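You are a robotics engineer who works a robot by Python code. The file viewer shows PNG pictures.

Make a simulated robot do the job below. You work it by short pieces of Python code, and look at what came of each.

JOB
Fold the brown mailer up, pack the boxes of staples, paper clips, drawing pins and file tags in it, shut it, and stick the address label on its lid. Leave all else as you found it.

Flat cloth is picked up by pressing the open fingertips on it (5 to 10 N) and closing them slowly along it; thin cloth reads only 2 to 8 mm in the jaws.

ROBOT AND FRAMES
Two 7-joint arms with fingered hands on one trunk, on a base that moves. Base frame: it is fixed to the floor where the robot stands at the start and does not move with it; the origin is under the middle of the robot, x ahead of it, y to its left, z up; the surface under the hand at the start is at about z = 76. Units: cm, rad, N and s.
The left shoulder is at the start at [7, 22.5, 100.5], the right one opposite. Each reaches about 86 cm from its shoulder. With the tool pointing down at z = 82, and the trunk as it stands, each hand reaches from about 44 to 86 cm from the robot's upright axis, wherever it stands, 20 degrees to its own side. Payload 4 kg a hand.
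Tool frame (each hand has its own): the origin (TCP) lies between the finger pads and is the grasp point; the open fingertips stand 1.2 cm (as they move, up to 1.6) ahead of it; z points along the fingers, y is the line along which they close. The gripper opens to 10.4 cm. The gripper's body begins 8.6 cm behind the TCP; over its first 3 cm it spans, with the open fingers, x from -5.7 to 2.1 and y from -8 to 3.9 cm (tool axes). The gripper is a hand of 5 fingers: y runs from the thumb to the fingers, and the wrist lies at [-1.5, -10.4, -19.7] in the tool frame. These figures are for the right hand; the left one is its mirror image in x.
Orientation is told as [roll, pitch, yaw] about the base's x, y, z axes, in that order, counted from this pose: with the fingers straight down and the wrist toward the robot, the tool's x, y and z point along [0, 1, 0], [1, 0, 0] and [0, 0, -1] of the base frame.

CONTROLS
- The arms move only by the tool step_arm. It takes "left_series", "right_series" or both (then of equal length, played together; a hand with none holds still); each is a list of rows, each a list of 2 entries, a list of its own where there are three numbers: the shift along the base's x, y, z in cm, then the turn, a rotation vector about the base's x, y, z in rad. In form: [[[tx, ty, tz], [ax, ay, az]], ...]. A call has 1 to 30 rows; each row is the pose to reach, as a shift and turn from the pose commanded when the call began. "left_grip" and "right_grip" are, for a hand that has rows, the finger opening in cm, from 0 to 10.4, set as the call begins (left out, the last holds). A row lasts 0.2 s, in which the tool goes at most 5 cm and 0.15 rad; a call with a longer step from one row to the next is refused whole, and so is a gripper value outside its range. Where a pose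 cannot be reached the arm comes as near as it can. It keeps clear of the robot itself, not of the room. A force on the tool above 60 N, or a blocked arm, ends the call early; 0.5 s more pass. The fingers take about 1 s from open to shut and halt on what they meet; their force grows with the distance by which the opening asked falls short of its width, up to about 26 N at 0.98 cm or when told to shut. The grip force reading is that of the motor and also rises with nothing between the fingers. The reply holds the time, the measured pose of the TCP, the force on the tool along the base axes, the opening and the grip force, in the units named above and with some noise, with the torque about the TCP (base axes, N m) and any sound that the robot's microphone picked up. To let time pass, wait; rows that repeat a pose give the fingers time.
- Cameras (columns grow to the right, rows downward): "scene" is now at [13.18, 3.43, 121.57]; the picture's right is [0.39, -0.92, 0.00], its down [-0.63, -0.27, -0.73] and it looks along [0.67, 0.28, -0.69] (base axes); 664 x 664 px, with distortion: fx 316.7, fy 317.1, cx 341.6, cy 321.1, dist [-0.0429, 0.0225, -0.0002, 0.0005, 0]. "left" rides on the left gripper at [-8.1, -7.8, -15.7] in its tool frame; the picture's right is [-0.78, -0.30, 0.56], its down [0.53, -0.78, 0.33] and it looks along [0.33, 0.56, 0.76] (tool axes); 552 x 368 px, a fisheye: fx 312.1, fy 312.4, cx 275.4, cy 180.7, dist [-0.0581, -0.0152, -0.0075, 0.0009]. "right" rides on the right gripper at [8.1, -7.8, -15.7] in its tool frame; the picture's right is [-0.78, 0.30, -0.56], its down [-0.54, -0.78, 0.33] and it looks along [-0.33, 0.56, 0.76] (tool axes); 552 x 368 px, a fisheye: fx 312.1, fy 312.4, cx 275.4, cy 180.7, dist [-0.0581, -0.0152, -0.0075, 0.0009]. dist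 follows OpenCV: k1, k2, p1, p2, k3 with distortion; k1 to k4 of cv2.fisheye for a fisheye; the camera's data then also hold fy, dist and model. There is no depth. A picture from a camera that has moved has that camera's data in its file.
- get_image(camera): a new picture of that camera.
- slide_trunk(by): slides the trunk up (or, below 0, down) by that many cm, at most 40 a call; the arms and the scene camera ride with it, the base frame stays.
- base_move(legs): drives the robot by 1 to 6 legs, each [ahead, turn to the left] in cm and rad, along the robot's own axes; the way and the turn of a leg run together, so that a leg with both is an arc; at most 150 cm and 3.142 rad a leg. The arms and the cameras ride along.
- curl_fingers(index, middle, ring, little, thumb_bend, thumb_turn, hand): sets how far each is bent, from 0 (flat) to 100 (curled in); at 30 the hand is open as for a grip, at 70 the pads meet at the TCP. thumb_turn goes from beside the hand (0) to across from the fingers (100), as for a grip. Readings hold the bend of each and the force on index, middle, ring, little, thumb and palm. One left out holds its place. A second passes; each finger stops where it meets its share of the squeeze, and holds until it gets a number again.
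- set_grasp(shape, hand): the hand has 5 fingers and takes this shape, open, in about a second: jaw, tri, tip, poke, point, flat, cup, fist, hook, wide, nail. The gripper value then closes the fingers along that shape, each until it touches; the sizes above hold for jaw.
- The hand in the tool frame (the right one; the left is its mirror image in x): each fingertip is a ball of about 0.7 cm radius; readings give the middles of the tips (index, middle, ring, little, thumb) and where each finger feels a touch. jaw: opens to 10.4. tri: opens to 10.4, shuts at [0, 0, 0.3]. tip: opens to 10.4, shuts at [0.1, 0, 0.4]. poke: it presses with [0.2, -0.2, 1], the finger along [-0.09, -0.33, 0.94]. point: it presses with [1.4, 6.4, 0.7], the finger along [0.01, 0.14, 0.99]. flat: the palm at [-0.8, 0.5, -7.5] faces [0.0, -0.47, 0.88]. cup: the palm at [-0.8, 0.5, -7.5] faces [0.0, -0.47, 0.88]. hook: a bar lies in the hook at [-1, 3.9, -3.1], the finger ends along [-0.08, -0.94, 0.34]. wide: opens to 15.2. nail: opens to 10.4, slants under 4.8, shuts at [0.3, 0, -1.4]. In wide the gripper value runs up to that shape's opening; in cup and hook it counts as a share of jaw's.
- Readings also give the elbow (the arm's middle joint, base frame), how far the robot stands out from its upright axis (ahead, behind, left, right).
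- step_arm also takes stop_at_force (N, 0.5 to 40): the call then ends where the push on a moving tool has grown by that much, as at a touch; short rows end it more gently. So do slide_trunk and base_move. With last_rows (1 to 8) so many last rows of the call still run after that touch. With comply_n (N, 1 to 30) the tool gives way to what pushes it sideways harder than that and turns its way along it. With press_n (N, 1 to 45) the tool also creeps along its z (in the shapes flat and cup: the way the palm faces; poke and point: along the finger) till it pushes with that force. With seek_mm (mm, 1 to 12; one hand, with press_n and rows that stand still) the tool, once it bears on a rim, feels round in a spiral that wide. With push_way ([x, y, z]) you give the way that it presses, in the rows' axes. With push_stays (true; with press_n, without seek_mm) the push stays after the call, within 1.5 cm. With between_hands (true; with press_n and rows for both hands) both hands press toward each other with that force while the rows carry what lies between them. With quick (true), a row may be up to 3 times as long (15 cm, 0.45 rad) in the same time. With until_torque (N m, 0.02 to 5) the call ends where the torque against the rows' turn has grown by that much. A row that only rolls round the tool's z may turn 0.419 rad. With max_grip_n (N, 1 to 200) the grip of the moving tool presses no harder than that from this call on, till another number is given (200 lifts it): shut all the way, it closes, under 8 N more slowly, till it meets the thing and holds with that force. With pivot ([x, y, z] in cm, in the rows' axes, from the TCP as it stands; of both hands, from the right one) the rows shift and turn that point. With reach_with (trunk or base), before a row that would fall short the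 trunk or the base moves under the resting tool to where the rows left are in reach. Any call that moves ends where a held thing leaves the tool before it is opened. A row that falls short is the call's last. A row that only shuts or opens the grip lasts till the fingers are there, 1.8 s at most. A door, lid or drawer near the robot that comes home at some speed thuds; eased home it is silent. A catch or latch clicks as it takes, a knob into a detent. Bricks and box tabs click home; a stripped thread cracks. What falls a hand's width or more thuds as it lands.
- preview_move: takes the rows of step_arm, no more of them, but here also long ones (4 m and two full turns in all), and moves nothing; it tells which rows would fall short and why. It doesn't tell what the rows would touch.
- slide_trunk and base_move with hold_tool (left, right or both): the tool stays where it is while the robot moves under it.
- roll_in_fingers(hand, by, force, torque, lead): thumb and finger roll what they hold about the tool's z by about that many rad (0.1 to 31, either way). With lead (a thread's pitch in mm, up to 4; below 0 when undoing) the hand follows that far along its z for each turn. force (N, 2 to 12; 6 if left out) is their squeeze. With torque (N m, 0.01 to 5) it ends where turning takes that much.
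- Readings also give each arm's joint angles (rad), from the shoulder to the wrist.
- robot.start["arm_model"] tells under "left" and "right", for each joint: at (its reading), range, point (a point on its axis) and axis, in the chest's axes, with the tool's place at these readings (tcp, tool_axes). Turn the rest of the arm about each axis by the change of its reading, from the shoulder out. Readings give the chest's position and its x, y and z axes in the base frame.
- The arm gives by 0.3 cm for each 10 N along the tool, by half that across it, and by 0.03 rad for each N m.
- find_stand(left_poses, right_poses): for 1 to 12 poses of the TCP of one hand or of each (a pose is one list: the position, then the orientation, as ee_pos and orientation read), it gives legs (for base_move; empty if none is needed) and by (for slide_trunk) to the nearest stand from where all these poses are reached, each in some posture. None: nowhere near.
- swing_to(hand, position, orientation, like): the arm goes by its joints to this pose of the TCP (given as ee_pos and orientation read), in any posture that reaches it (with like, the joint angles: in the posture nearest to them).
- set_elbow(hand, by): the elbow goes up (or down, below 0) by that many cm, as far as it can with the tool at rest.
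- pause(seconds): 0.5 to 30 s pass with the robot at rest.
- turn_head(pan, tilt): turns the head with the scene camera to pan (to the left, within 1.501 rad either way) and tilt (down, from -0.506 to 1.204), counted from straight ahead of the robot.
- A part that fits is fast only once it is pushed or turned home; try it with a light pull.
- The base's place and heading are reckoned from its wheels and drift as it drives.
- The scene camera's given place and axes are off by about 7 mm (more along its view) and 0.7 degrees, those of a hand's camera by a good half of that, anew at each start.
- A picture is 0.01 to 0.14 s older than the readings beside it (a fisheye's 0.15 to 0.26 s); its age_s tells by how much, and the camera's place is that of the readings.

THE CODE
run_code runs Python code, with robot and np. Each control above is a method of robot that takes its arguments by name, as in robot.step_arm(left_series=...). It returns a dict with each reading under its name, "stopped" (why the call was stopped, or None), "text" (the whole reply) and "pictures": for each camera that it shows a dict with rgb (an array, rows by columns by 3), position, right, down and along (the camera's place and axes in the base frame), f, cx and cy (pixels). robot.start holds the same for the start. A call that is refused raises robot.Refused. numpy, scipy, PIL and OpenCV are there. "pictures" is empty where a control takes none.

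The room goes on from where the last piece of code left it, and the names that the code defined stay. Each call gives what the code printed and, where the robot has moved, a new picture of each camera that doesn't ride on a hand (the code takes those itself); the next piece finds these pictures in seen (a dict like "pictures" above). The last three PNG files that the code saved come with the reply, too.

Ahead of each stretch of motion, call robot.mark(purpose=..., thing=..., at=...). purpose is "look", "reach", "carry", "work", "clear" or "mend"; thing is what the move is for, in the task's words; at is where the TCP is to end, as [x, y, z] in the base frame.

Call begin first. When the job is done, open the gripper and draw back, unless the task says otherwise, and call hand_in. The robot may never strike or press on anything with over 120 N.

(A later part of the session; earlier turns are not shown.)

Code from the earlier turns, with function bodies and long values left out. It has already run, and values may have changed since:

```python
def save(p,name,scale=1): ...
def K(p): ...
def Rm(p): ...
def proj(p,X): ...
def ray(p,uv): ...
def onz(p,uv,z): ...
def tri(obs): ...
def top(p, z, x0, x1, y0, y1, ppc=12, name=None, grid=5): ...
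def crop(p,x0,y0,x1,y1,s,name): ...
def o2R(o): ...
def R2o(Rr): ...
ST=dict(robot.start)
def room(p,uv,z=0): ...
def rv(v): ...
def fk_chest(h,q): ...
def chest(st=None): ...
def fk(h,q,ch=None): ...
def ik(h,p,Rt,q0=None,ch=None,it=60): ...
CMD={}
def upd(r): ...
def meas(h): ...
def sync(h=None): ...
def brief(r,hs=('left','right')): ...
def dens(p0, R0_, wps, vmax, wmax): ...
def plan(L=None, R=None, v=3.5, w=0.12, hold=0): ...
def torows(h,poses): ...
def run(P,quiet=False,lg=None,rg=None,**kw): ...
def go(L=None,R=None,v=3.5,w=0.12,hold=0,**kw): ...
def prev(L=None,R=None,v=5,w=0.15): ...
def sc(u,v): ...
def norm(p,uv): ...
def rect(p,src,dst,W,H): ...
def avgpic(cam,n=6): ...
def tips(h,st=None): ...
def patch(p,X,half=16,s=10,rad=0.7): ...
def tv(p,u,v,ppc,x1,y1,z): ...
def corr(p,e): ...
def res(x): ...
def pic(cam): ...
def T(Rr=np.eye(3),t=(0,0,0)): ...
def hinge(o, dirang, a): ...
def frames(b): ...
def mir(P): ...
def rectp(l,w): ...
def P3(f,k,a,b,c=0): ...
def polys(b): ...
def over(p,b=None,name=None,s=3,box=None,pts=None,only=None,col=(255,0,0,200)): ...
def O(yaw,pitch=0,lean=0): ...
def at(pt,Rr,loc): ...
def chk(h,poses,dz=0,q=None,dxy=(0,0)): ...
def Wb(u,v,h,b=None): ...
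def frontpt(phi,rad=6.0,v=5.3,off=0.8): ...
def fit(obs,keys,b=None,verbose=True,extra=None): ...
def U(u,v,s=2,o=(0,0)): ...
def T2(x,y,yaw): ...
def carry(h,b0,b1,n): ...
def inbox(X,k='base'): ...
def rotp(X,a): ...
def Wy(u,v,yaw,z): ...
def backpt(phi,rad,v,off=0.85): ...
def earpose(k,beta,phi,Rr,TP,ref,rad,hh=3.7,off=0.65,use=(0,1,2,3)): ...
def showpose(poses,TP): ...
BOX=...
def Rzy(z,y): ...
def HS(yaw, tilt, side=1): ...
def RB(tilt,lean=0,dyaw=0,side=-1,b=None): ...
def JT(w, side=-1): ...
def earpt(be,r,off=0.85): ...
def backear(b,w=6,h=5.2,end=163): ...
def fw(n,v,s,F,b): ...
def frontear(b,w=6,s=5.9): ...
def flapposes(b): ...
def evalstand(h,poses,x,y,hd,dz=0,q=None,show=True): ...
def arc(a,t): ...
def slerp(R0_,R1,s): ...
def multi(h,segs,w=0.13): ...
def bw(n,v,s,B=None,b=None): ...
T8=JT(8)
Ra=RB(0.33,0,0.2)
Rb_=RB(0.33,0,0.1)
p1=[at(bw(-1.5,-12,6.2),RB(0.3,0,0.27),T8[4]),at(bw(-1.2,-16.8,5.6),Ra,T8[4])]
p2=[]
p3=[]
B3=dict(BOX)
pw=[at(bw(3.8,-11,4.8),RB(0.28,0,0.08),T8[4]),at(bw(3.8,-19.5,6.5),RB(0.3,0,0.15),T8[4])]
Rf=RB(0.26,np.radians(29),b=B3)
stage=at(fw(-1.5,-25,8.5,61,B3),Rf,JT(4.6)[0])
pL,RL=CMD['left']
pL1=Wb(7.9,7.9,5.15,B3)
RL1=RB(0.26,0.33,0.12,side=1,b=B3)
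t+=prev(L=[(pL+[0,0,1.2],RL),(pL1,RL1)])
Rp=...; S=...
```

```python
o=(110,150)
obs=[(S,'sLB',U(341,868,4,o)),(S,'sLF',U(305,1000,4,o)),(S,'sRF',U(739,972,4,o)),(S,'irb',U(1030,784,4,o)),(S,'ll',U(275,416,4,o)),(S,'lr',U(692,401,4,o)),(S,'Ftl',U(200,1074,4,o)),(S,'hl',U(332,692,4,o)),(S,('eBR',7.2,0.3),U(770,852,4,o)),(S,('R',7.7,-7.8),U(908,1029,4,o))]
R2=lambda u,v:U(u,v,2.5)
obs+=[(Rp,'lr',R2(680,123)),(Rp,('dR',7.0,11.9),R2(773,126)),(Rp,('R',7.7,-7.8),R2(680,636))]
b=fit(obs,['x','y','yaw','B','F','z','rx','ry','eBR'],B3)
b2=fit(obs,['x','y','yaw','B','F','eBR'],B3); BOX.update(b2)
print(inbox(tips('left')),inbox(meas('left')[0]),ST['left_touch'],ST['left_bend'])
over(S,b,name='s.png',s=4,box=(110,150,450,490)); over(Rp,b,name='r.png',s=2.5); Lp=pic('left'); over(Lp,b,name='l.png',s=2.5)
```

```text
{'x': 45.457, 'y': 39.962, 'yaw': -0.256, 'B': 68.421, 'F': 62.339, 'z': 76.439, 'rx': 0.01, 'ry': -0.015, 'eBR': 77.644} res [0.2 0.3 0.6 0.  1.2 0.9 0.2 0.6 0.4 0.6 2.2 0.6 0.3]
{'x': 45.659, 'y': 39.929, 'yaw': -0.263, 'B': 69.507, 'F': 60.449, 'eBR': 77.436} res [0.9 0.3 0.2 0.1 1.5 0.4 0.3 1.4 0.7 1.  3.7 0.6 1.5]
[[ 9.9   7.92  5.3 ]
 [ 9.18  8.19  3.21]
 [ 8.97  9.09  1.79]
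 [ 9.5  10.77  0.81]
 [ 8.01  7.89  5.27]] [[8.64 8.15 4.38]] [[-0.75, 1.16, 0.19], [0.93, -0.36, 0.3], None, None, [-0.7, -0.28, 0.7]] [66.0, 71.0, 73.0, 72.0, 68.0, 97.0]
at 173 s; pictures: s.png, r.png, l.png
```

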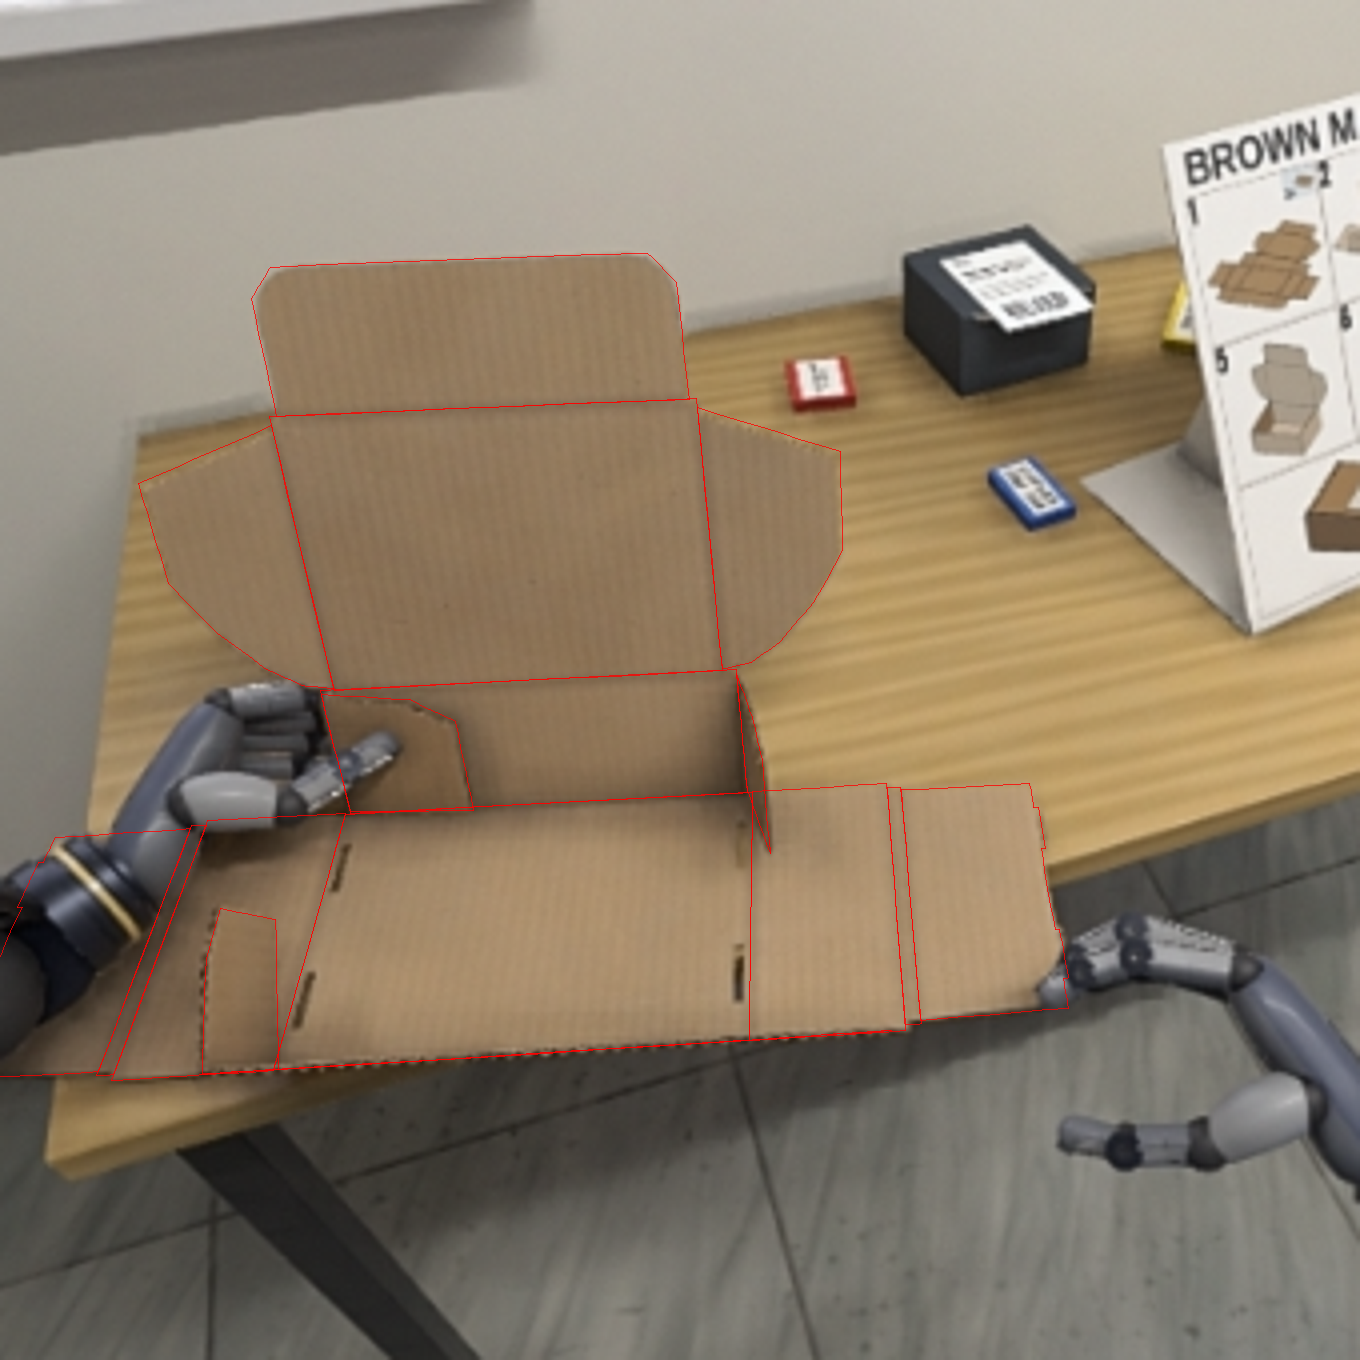

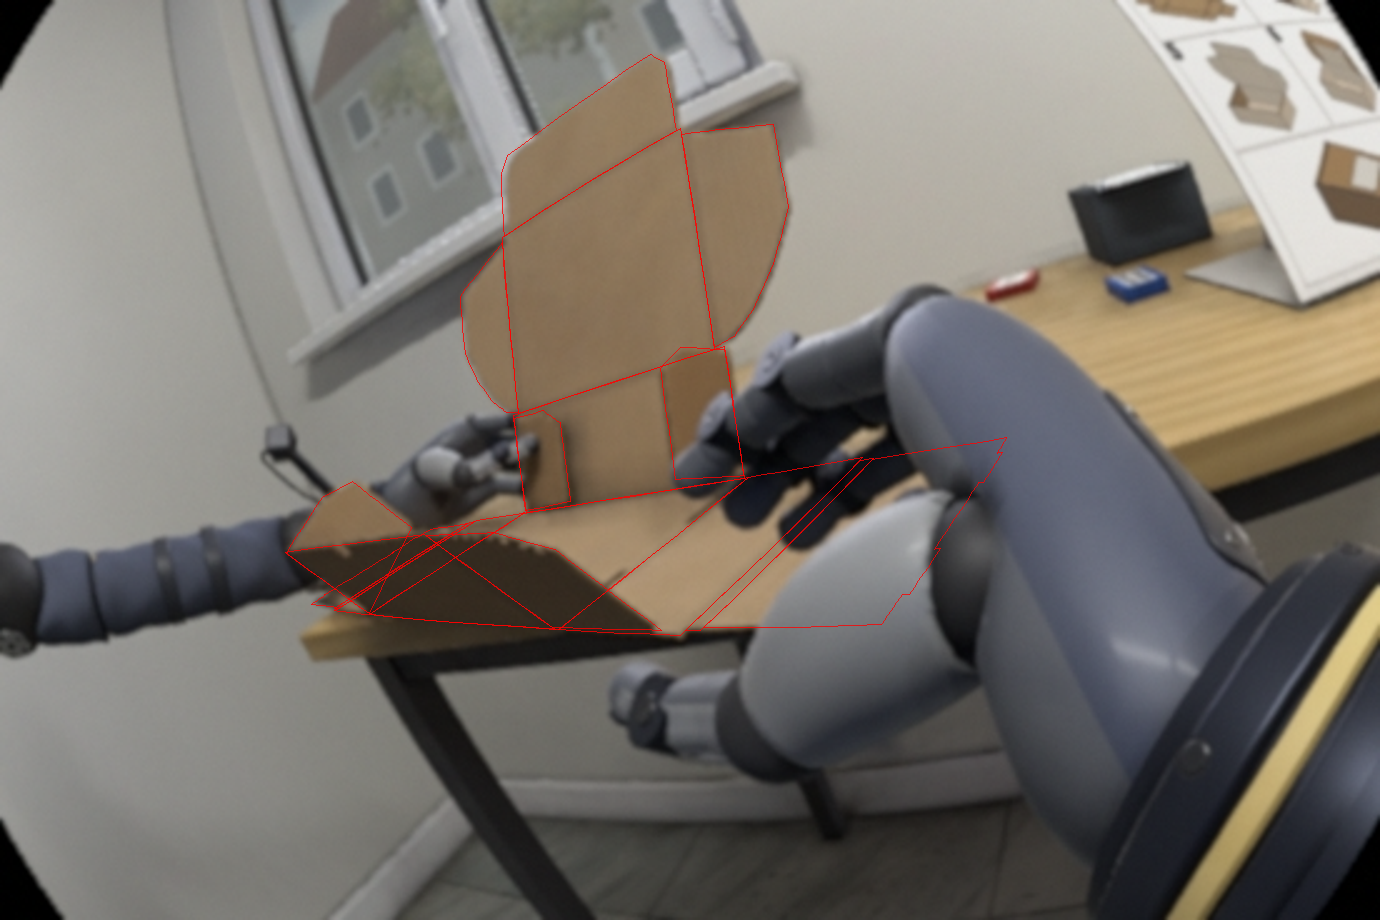

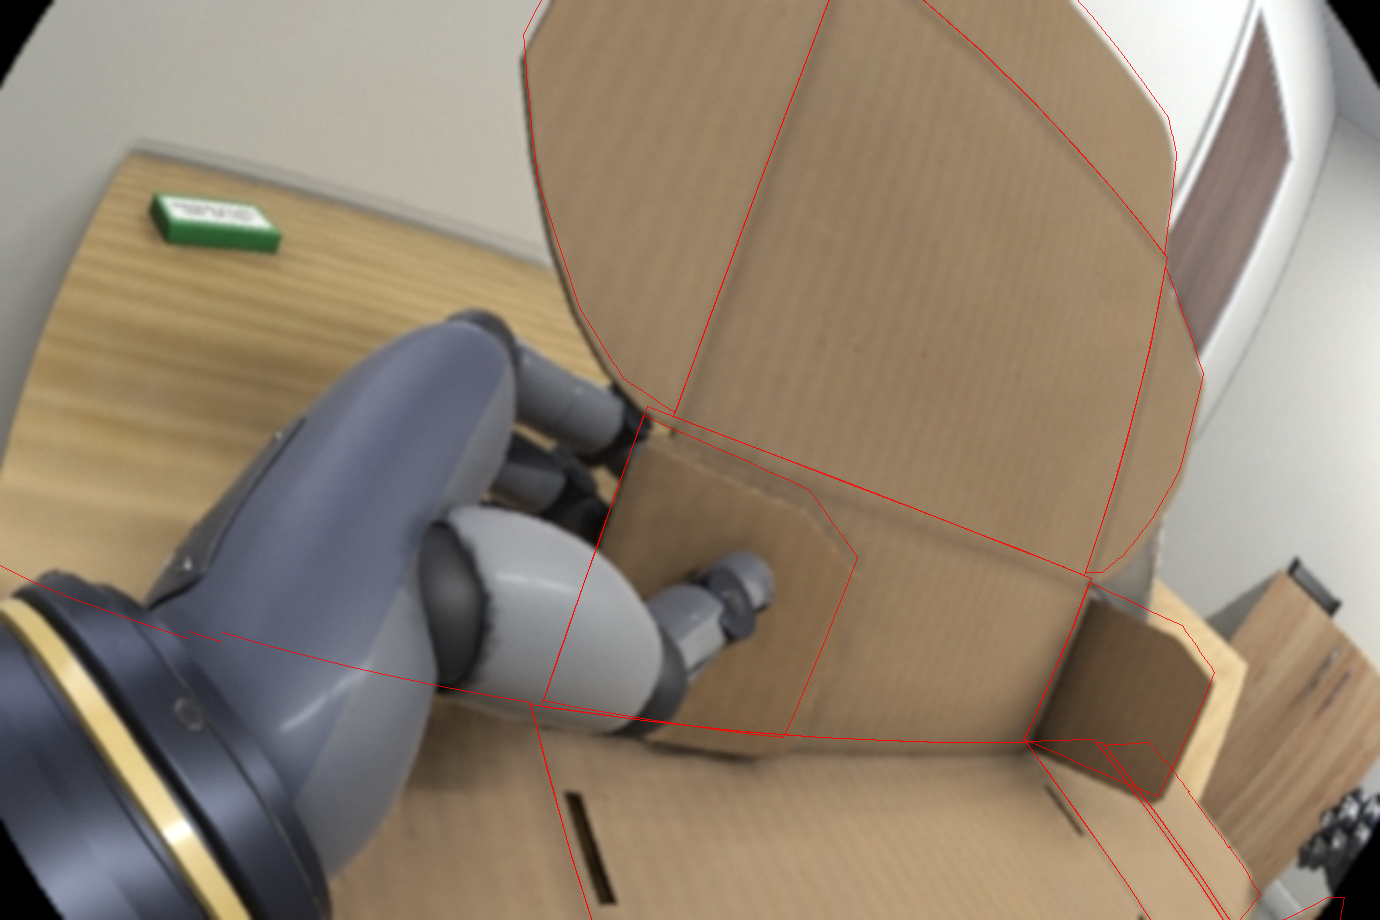

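```python
sync('left')
pN=Wb(9.7,7.7,5.65); RN=RB(0.26,0.38,0.08,side=1)
robot.mark(purpose='mend',thing='back wall of the mailer (grip anew)',at=list(pN.round(1)))
r=go(L=[CMD['left']],hold=1,lg=2.4,quiet=True)
r=go(L=[(pN,RN)],v=0.8,w=0.06)
print(inbox(tips('left')))
r=go(L=[CMD['left']],hold=4,lg=0)
print(inbox(tips('left')),r['left_grip_force'])
S=pic('scene'); over(S,name='s.png',s=4,box=(110,150,450,490)); Rp=pic('right'); over(Rp,name='r.png',s=2.5)
```

```text
t=176.6 stopped=None
 l p=[57.02, 44.93, 81.75] o=[-1.306, -0.383, -0.18] F=[-0.6, -0.4, -0.4] T=[-0.03, 0.02, 0.01] w=1.97 ff=[0.7, 0.0, 0.1, 0.1, 0.6, 0.0] q=[0.52, 0.72, -0.67, 1.09, -0.32, 0.78, 2.25]
 ! left joints allow a turn about the tool's z of: [0.524, -0.698]
[[11.84  7.42  6.9 ]
 [11.38  7.86  5.04]
 [11.98  8.68  3.67]
 [12.41 10.37  2.76]
 [ 8.39  7.32  4.97]]
t=178.4 stopped=None
 l p=[57.01, 44.94, 81.78] o=[-1.306, -0.383, -0.18] F=[-1.0, 0.5, 0.6] T=[0.02, 0.1, 0.01] w=0.94 ff=[10.8, 8.1, 0.1, 0.0, 19.2, 0.0] q=[0.52, 0.72, -0.67, 1.09, -0.32, 0.78, 2.25]
 ! left joints allow a turn about the tool's z of: [0.524, -0.698]
[[10.92  7.4   6.8 ]
 [10.91  7.92  4.85]
 [11.44  8.66  3.54]
 [11.99 10.33  2.63]
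 [ 9.46  7.71  5.49]] 26.3
at 179 s; pictures: scene, s.png, r.png
```

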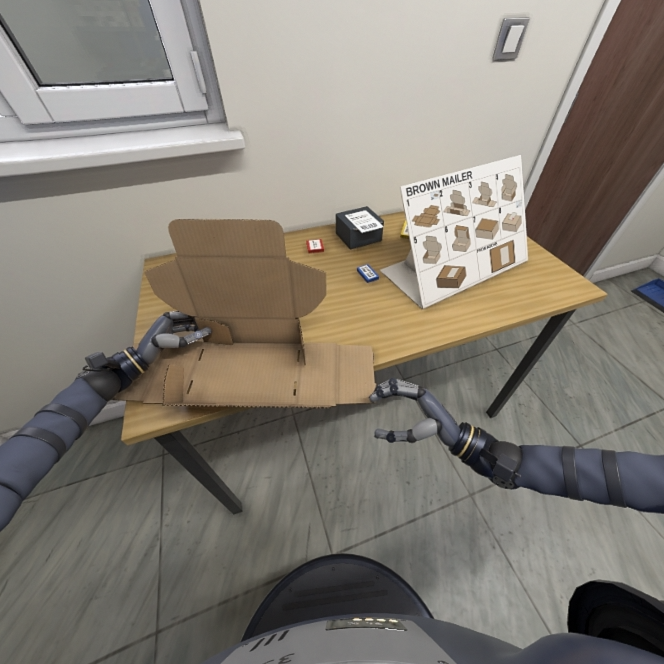

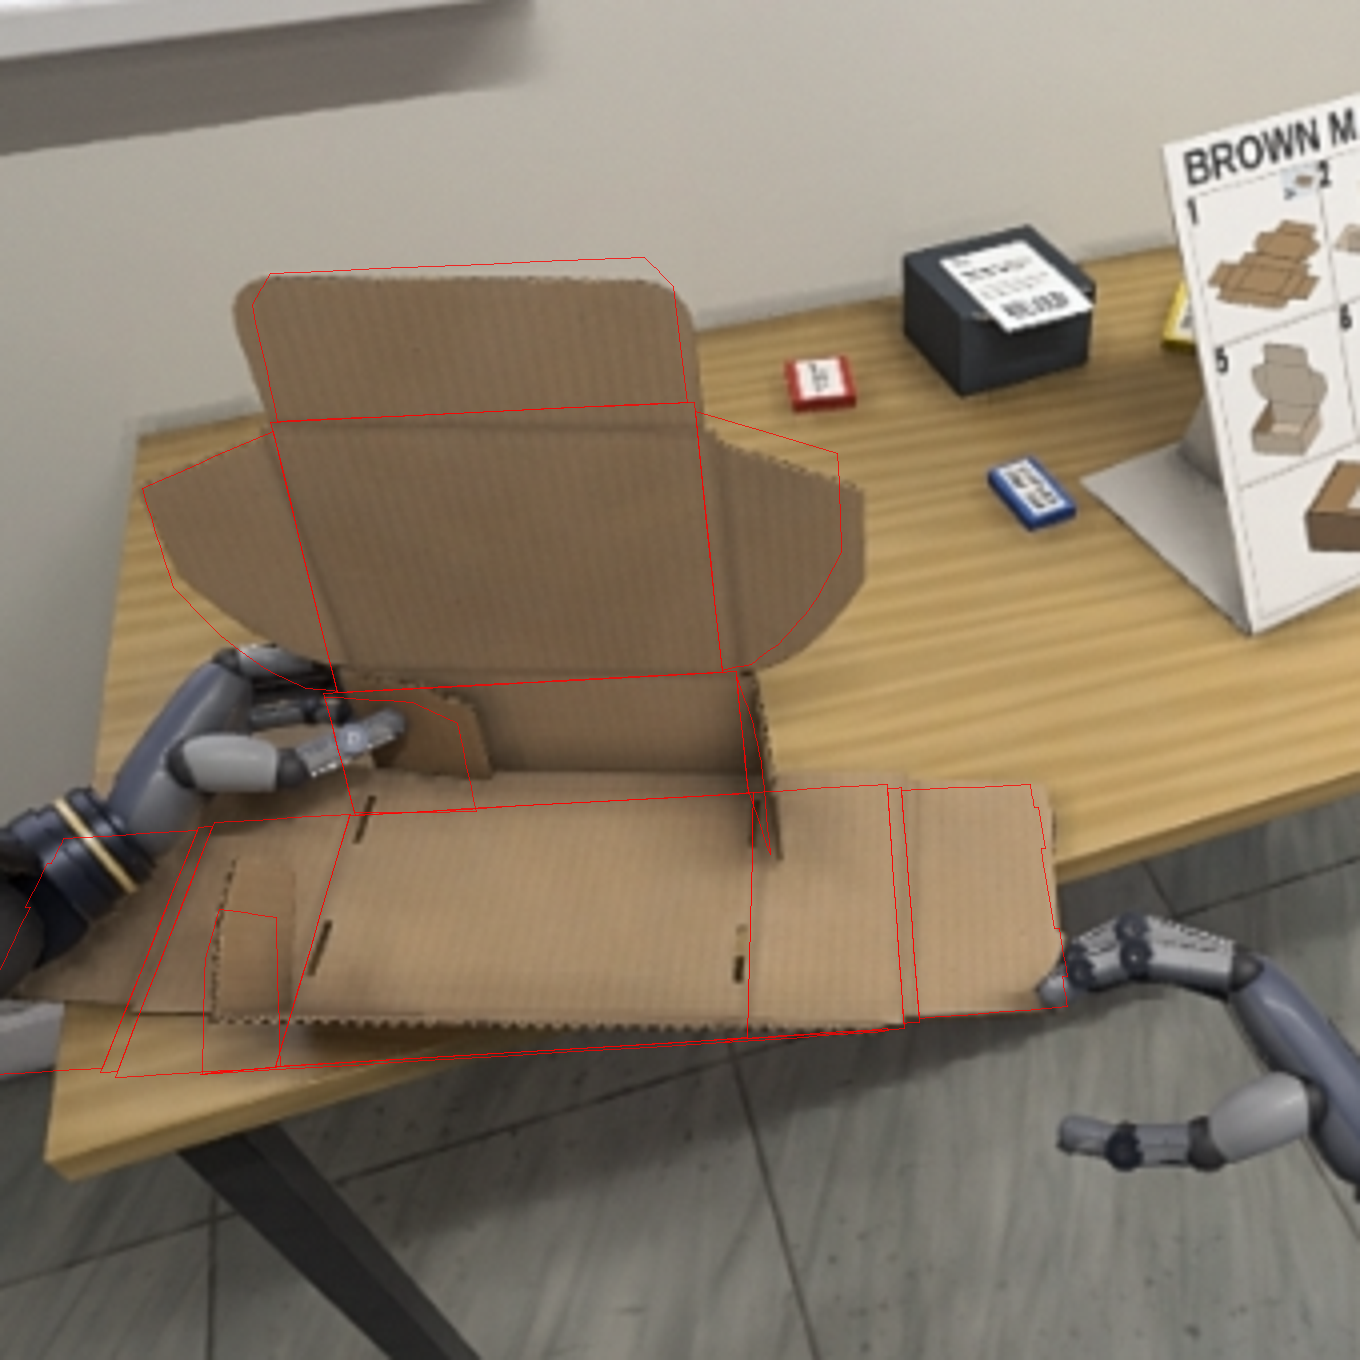

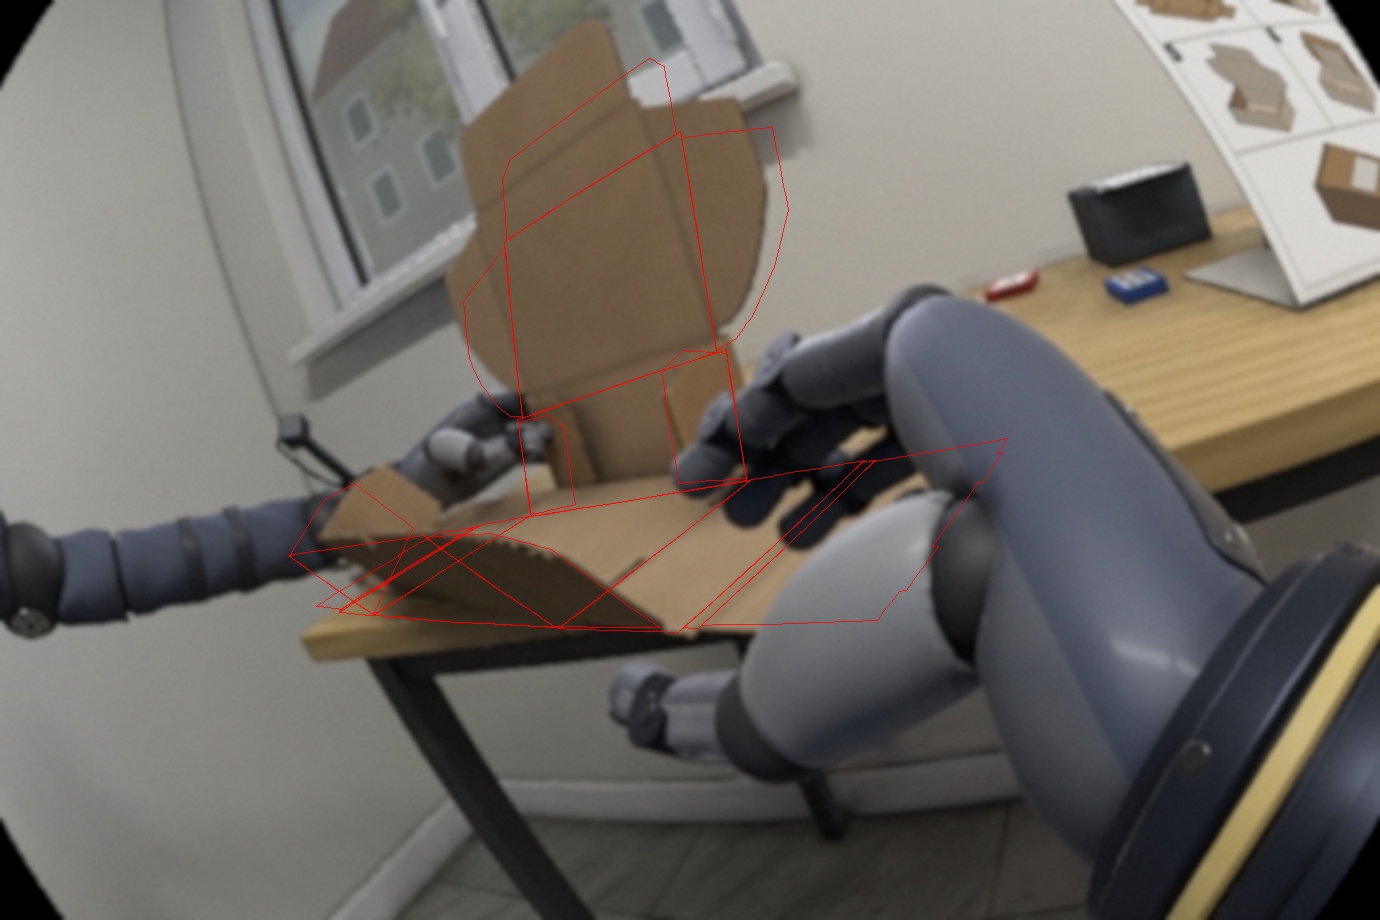

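```python
obs=[(S,'sLB',U(365,820,4,o)),(S,'sLF',U(320,948,4,o)),(S,'sRF',U(739,954,4,o)),(S,'irb',U(1048,783,4,o)),(S,'ll',U(265,427,4,o)),(S,'lr',U(712,430,4,o)),(S,'Ftl',U(211,1020,4,o)),(S,'hl',U(343,666,4,o)),(S,('eBR',7.2,0.3),U(779,859,4,o)),(S,('R',7.7,-7.8),U(901,1025,4,o)),(S,('L',7.7,7.8),U(133,1012,4,o))]
obs+=[(Rp,'lr',R2(633,99)),(Rp,('dR',7.0,11.9),R2(738,99)),(Rp,('R',7.7,-7.8),R2(692,636))]
b=fit(obs,['x','y','yaw','B','F','z','rx','ry','eBR'])
over(S,b,name='s.png',s=4,box=(110,150,450,490)); over(Rp,b,name='r.png',s=2.5)
```

```text
{'x': 47.458, 'y': 39.073, 'yaw': -0.331, 'B': 82.765, 'F': 62.042, 'z': 76.497, 'rx': 0.026, 'ry': -0.055, 'eBR': 77.96} res [0.5 0.2 0.4 1.1 0.9 1.  0.5 2.3 1.  0.6 0.3 1.4 1.  0.1]
at 179 s; pictures: s.png, r.png
```

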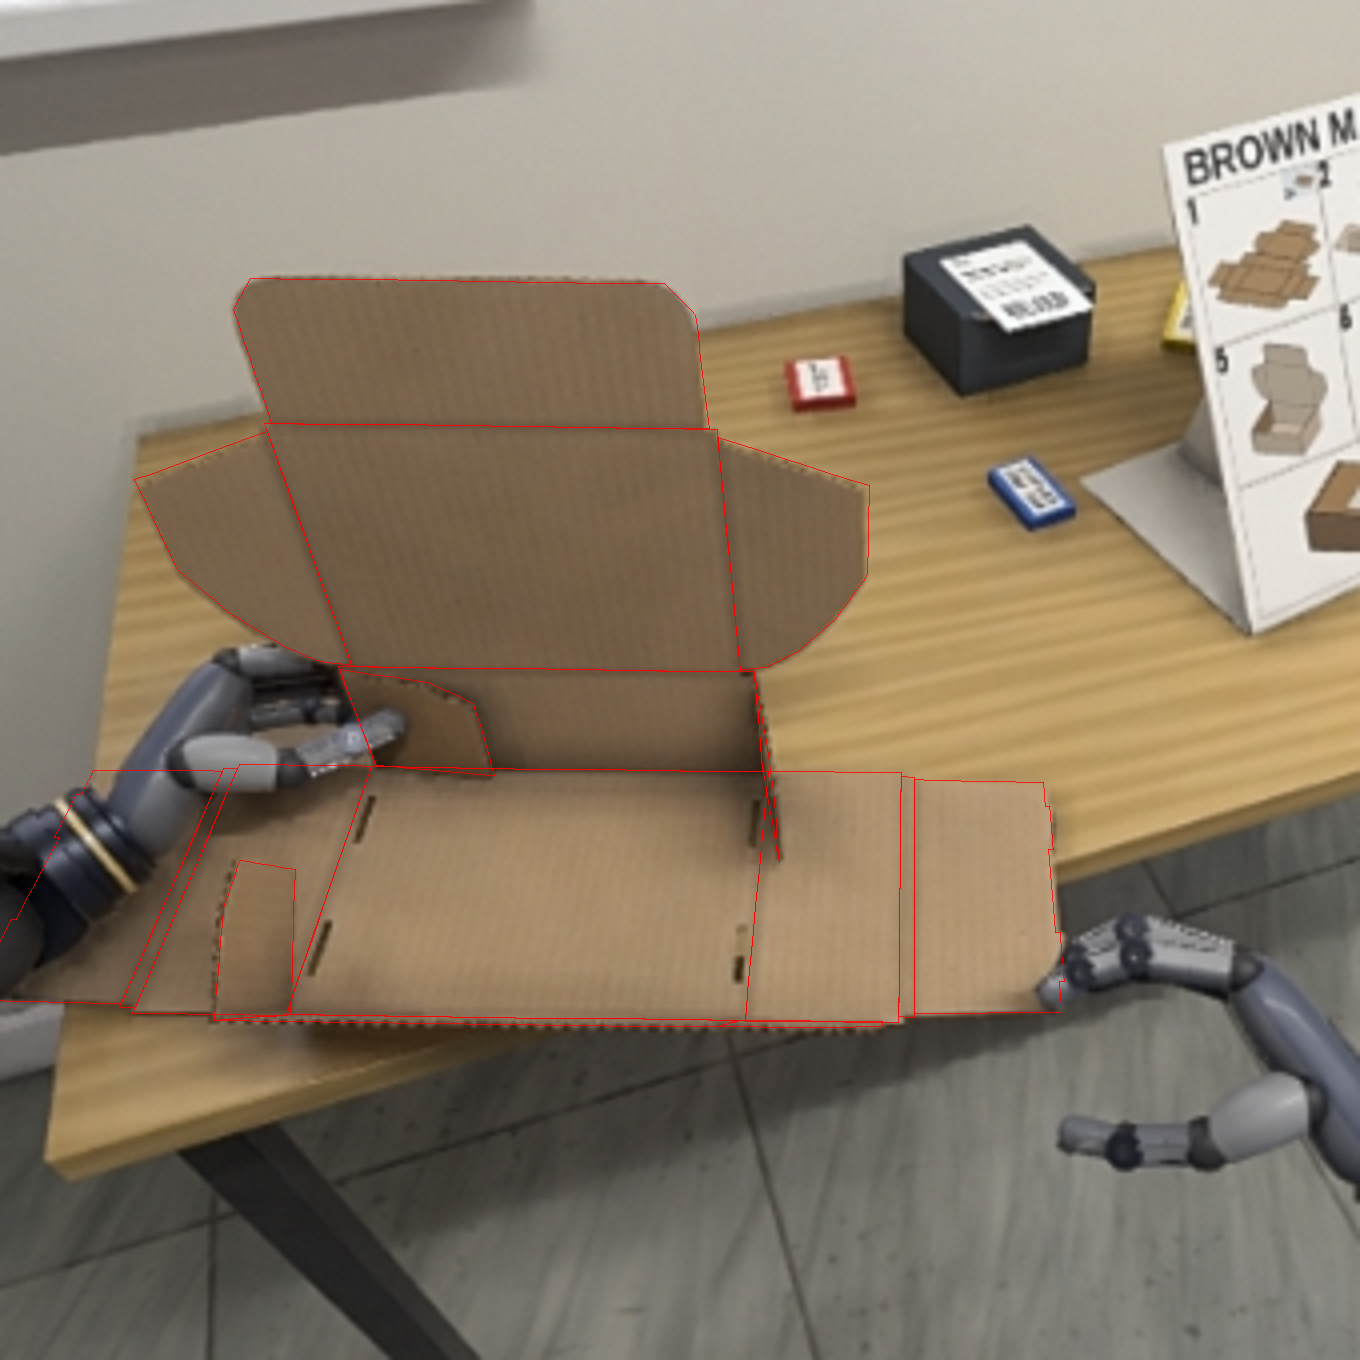

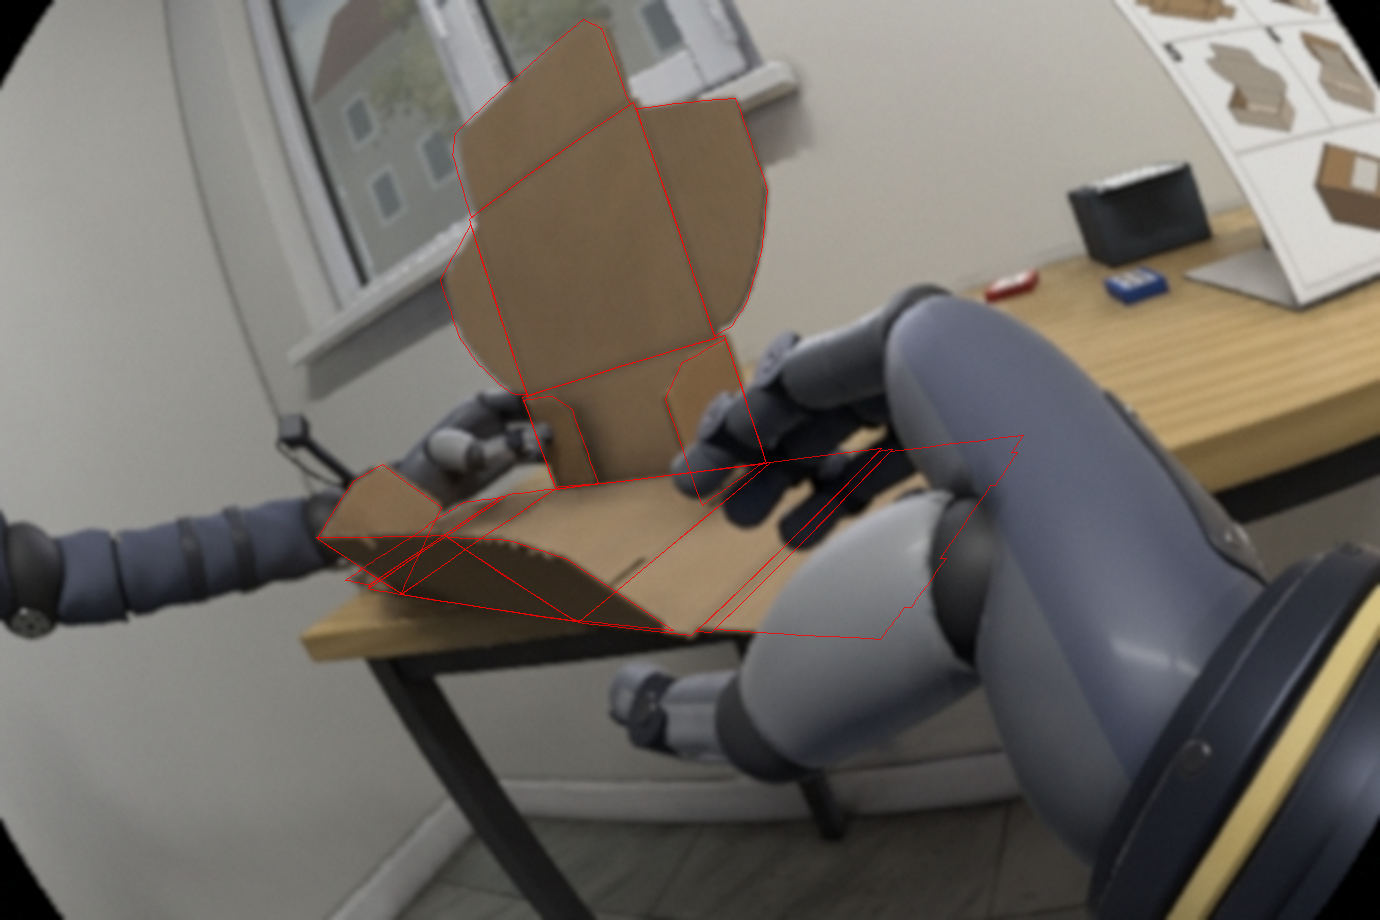

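```python
BOX.update({k:b[k] for k in('x','y','yaw','eBR')}); BOX.update(B=87,F=61); YB=BOX['yaw']
p0,R0_=CMD['left']
robot.mark(purpose='work',thing='mailer (hold it down)',at=list((p0-[0,0,1]).round(1)))
r=go(L=[(p0+[0,0,-0.4],R0_),(p0+[0,0,-0.7],R0_),(p0+[0,0,-0.7]+rv([0,0,YB])@[-0.25,0,0],R0_)],v=0.2,w=0.03,hold=2,press_n=18,push_way=[0,0,-1],push_stays=True)
print(inbox(tips('left')))
S=pic('scene'); over(S,name='s.png',s=4,box=(110,150,450,490)); Rp=pic('right'); over(Rp,name='r.png',s=2.5)
```

```text
t=180.4 stopped=None
 l p=[57.01, 45.0, 80.44] o=[-1.312, -0.409, -0.177] F=[0.8, 3.6, 9.7] T=[0.04, 0.01, -0.02] w=0.97 ff=[10.3, 16.5, 0.0, 0.0, 27.5, 0.1] q=[0.53, 0.68, -0.65, 0.99, -0.32, 0.84, 2.19]
 ! left joints allow a turn about the tool's z of: [0.524, -0.698]
 ! the left wrist leant on something, up to 26 N
[[ 8.36  8.41  5.49]
 [ 8.22  8.67  3.91]
 [ 8.88  9.69  2.21]
 [ 9.34 11.4   1.34]
 [ 6.71  8.56  4.52]]
at 181 s; pictures: scene, s.png, r.png
```

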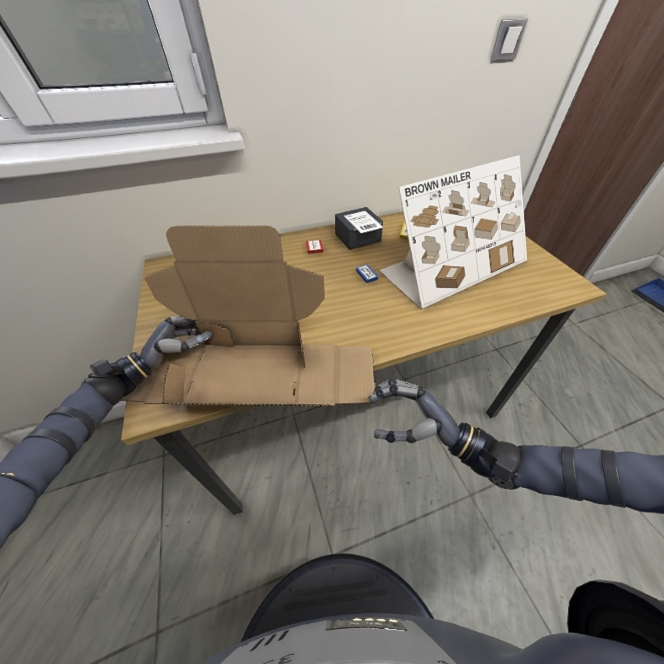

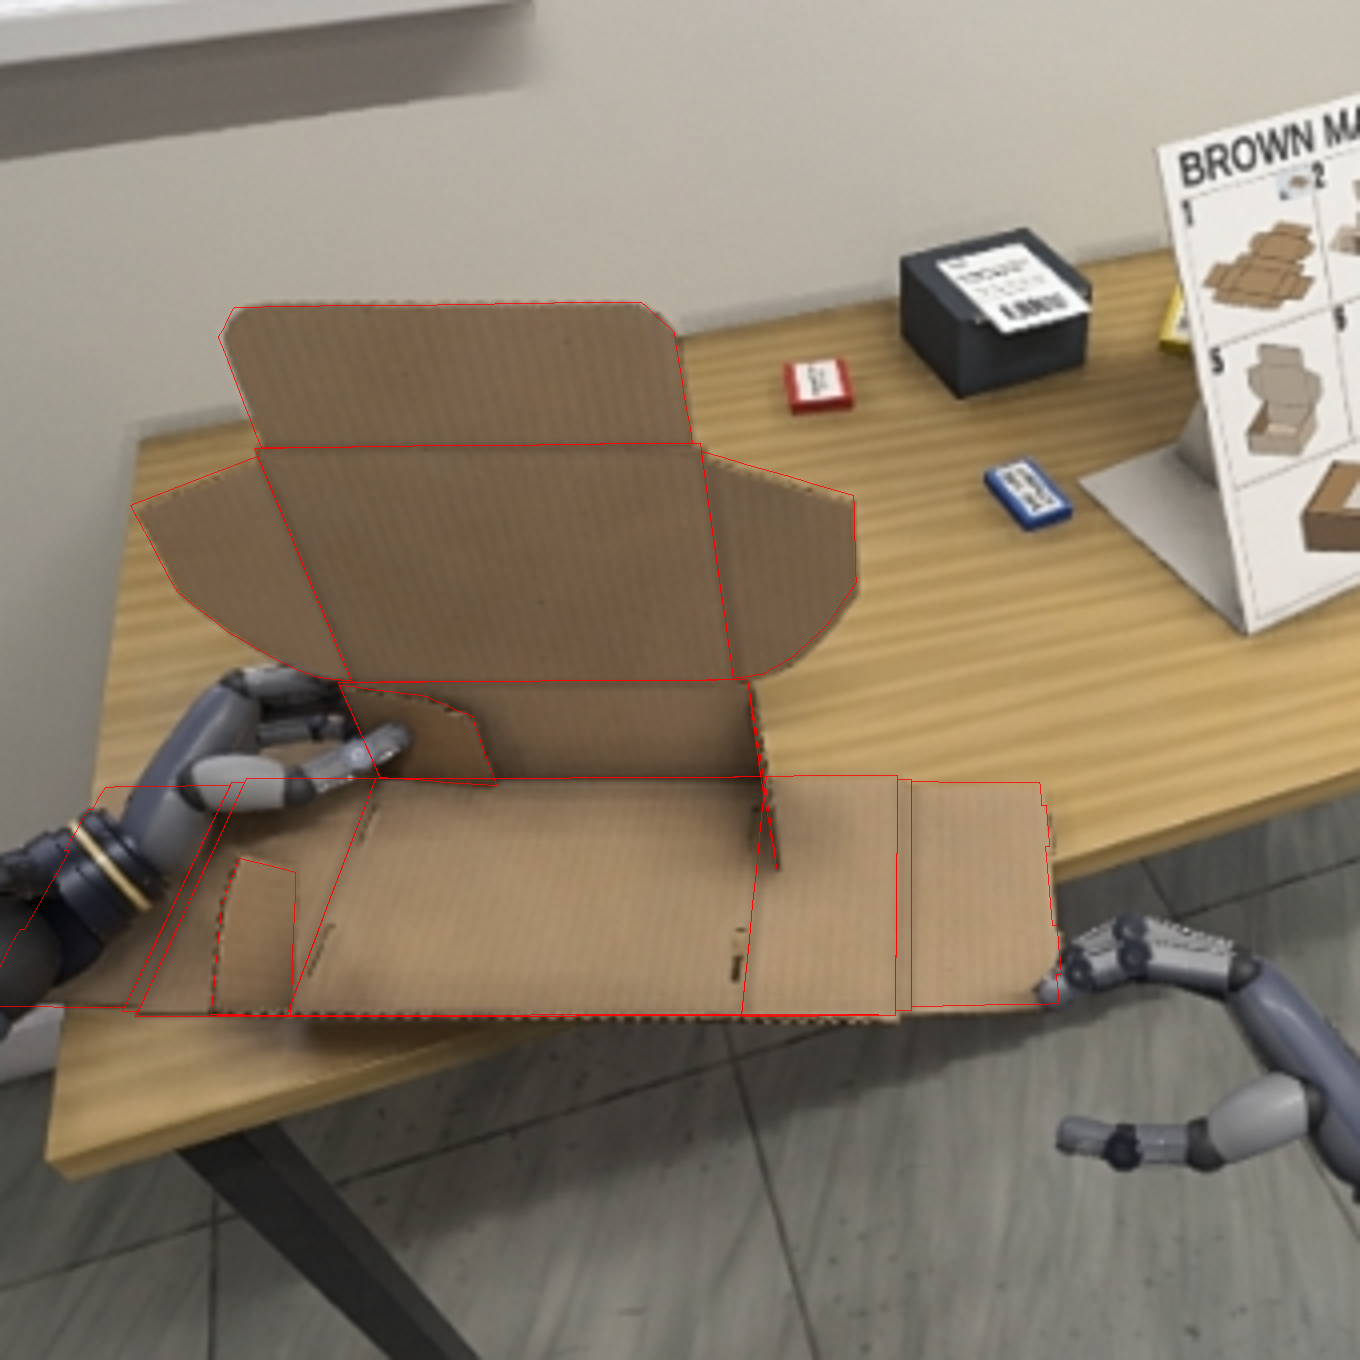

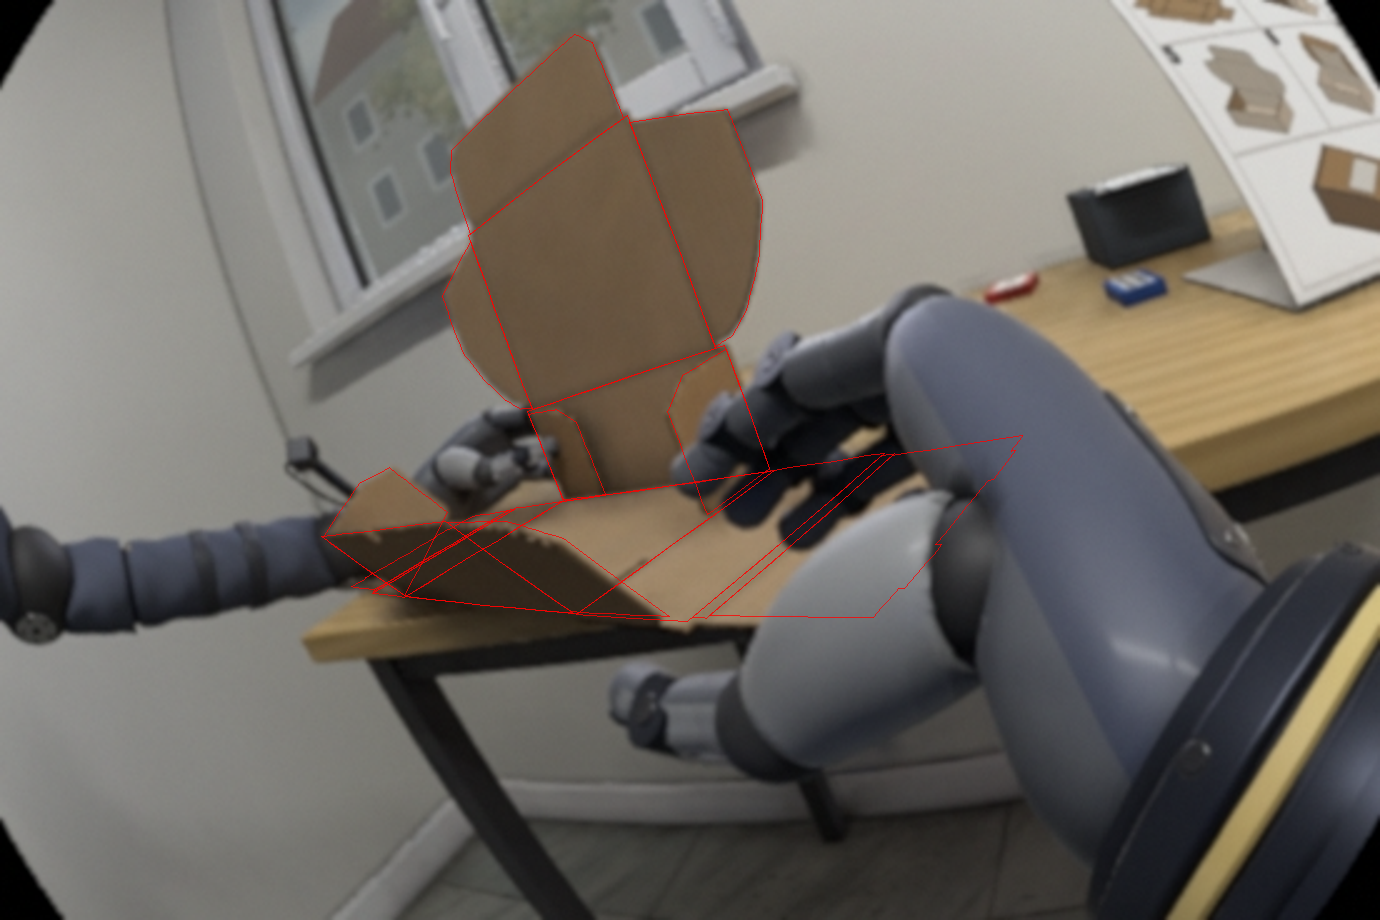

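```python
sync('left'); p0,R0_=CMD['left']
R1=rv([0,0,YB])@rv([0,0.03,0])@rv([0.15,0,0])@rv([0,0,-YB])@R0_
print('wrist before/after',(p0+R0_@[1.5,-10.4,-19.7]).round(1),(p0+R1@[1.5,-10.4,-19.7]).round(1))
robot.mark(purpose='mend',thing='mailer (lift the wrist clear, hold it down)',at=list(p0.round(1)))
r=go(L=[(p0+[0,0,0.3],R1)],v=0.2,w=0.05,hold=3,press_n=16,push_way=[0,0,-1],push_stays=True)
print(inbox(tips('left')),r['left_touch'])
S=pic('scene'); over(S,name='s.png',s=4,box=(110,150,450,490)); Rp=pic('right'); over(Rp,name='r.png',s=2.5); save(pic('left'),'l.png',2)
```

```text
wrist before/after [49.6 66.1 79.6] [49.7 66.  82.6]
t=182.1 stopped=None
 l p=[56.95, 45.03, 79.69] o=[-1.159, -0.39, -0.24] F=[2.9, -0.6, 15.5] T=[-0.17, -0.08, -0.1] w=0.96 ff=[12.9, 8.3, 0.1, 0.0, 20.7, 0.1] q=[0.55, 0.75, -0.73, 1.09, -0.39, 0.73, 2.23]
 ! left joints allow a turn about the tool's z of: [0.524, -0.524]
 ! the left wrist leant on something, up to 29 N
[[ 8.62  8.41  4.54]
 [ 8.45  8.92  2.77]
 [ 8.75  9.97  1.55]
 [ 9.18 11.78  0.91]
 [ 7.06  8.47  4.52]] [[-0.75, 1.58, 0.18], [0.96, 0.71, 0.32], None, None, [-0.58, 0.59, 0.4]]
at 182 s; pictures: scene, s.png, r.png, l.png
```

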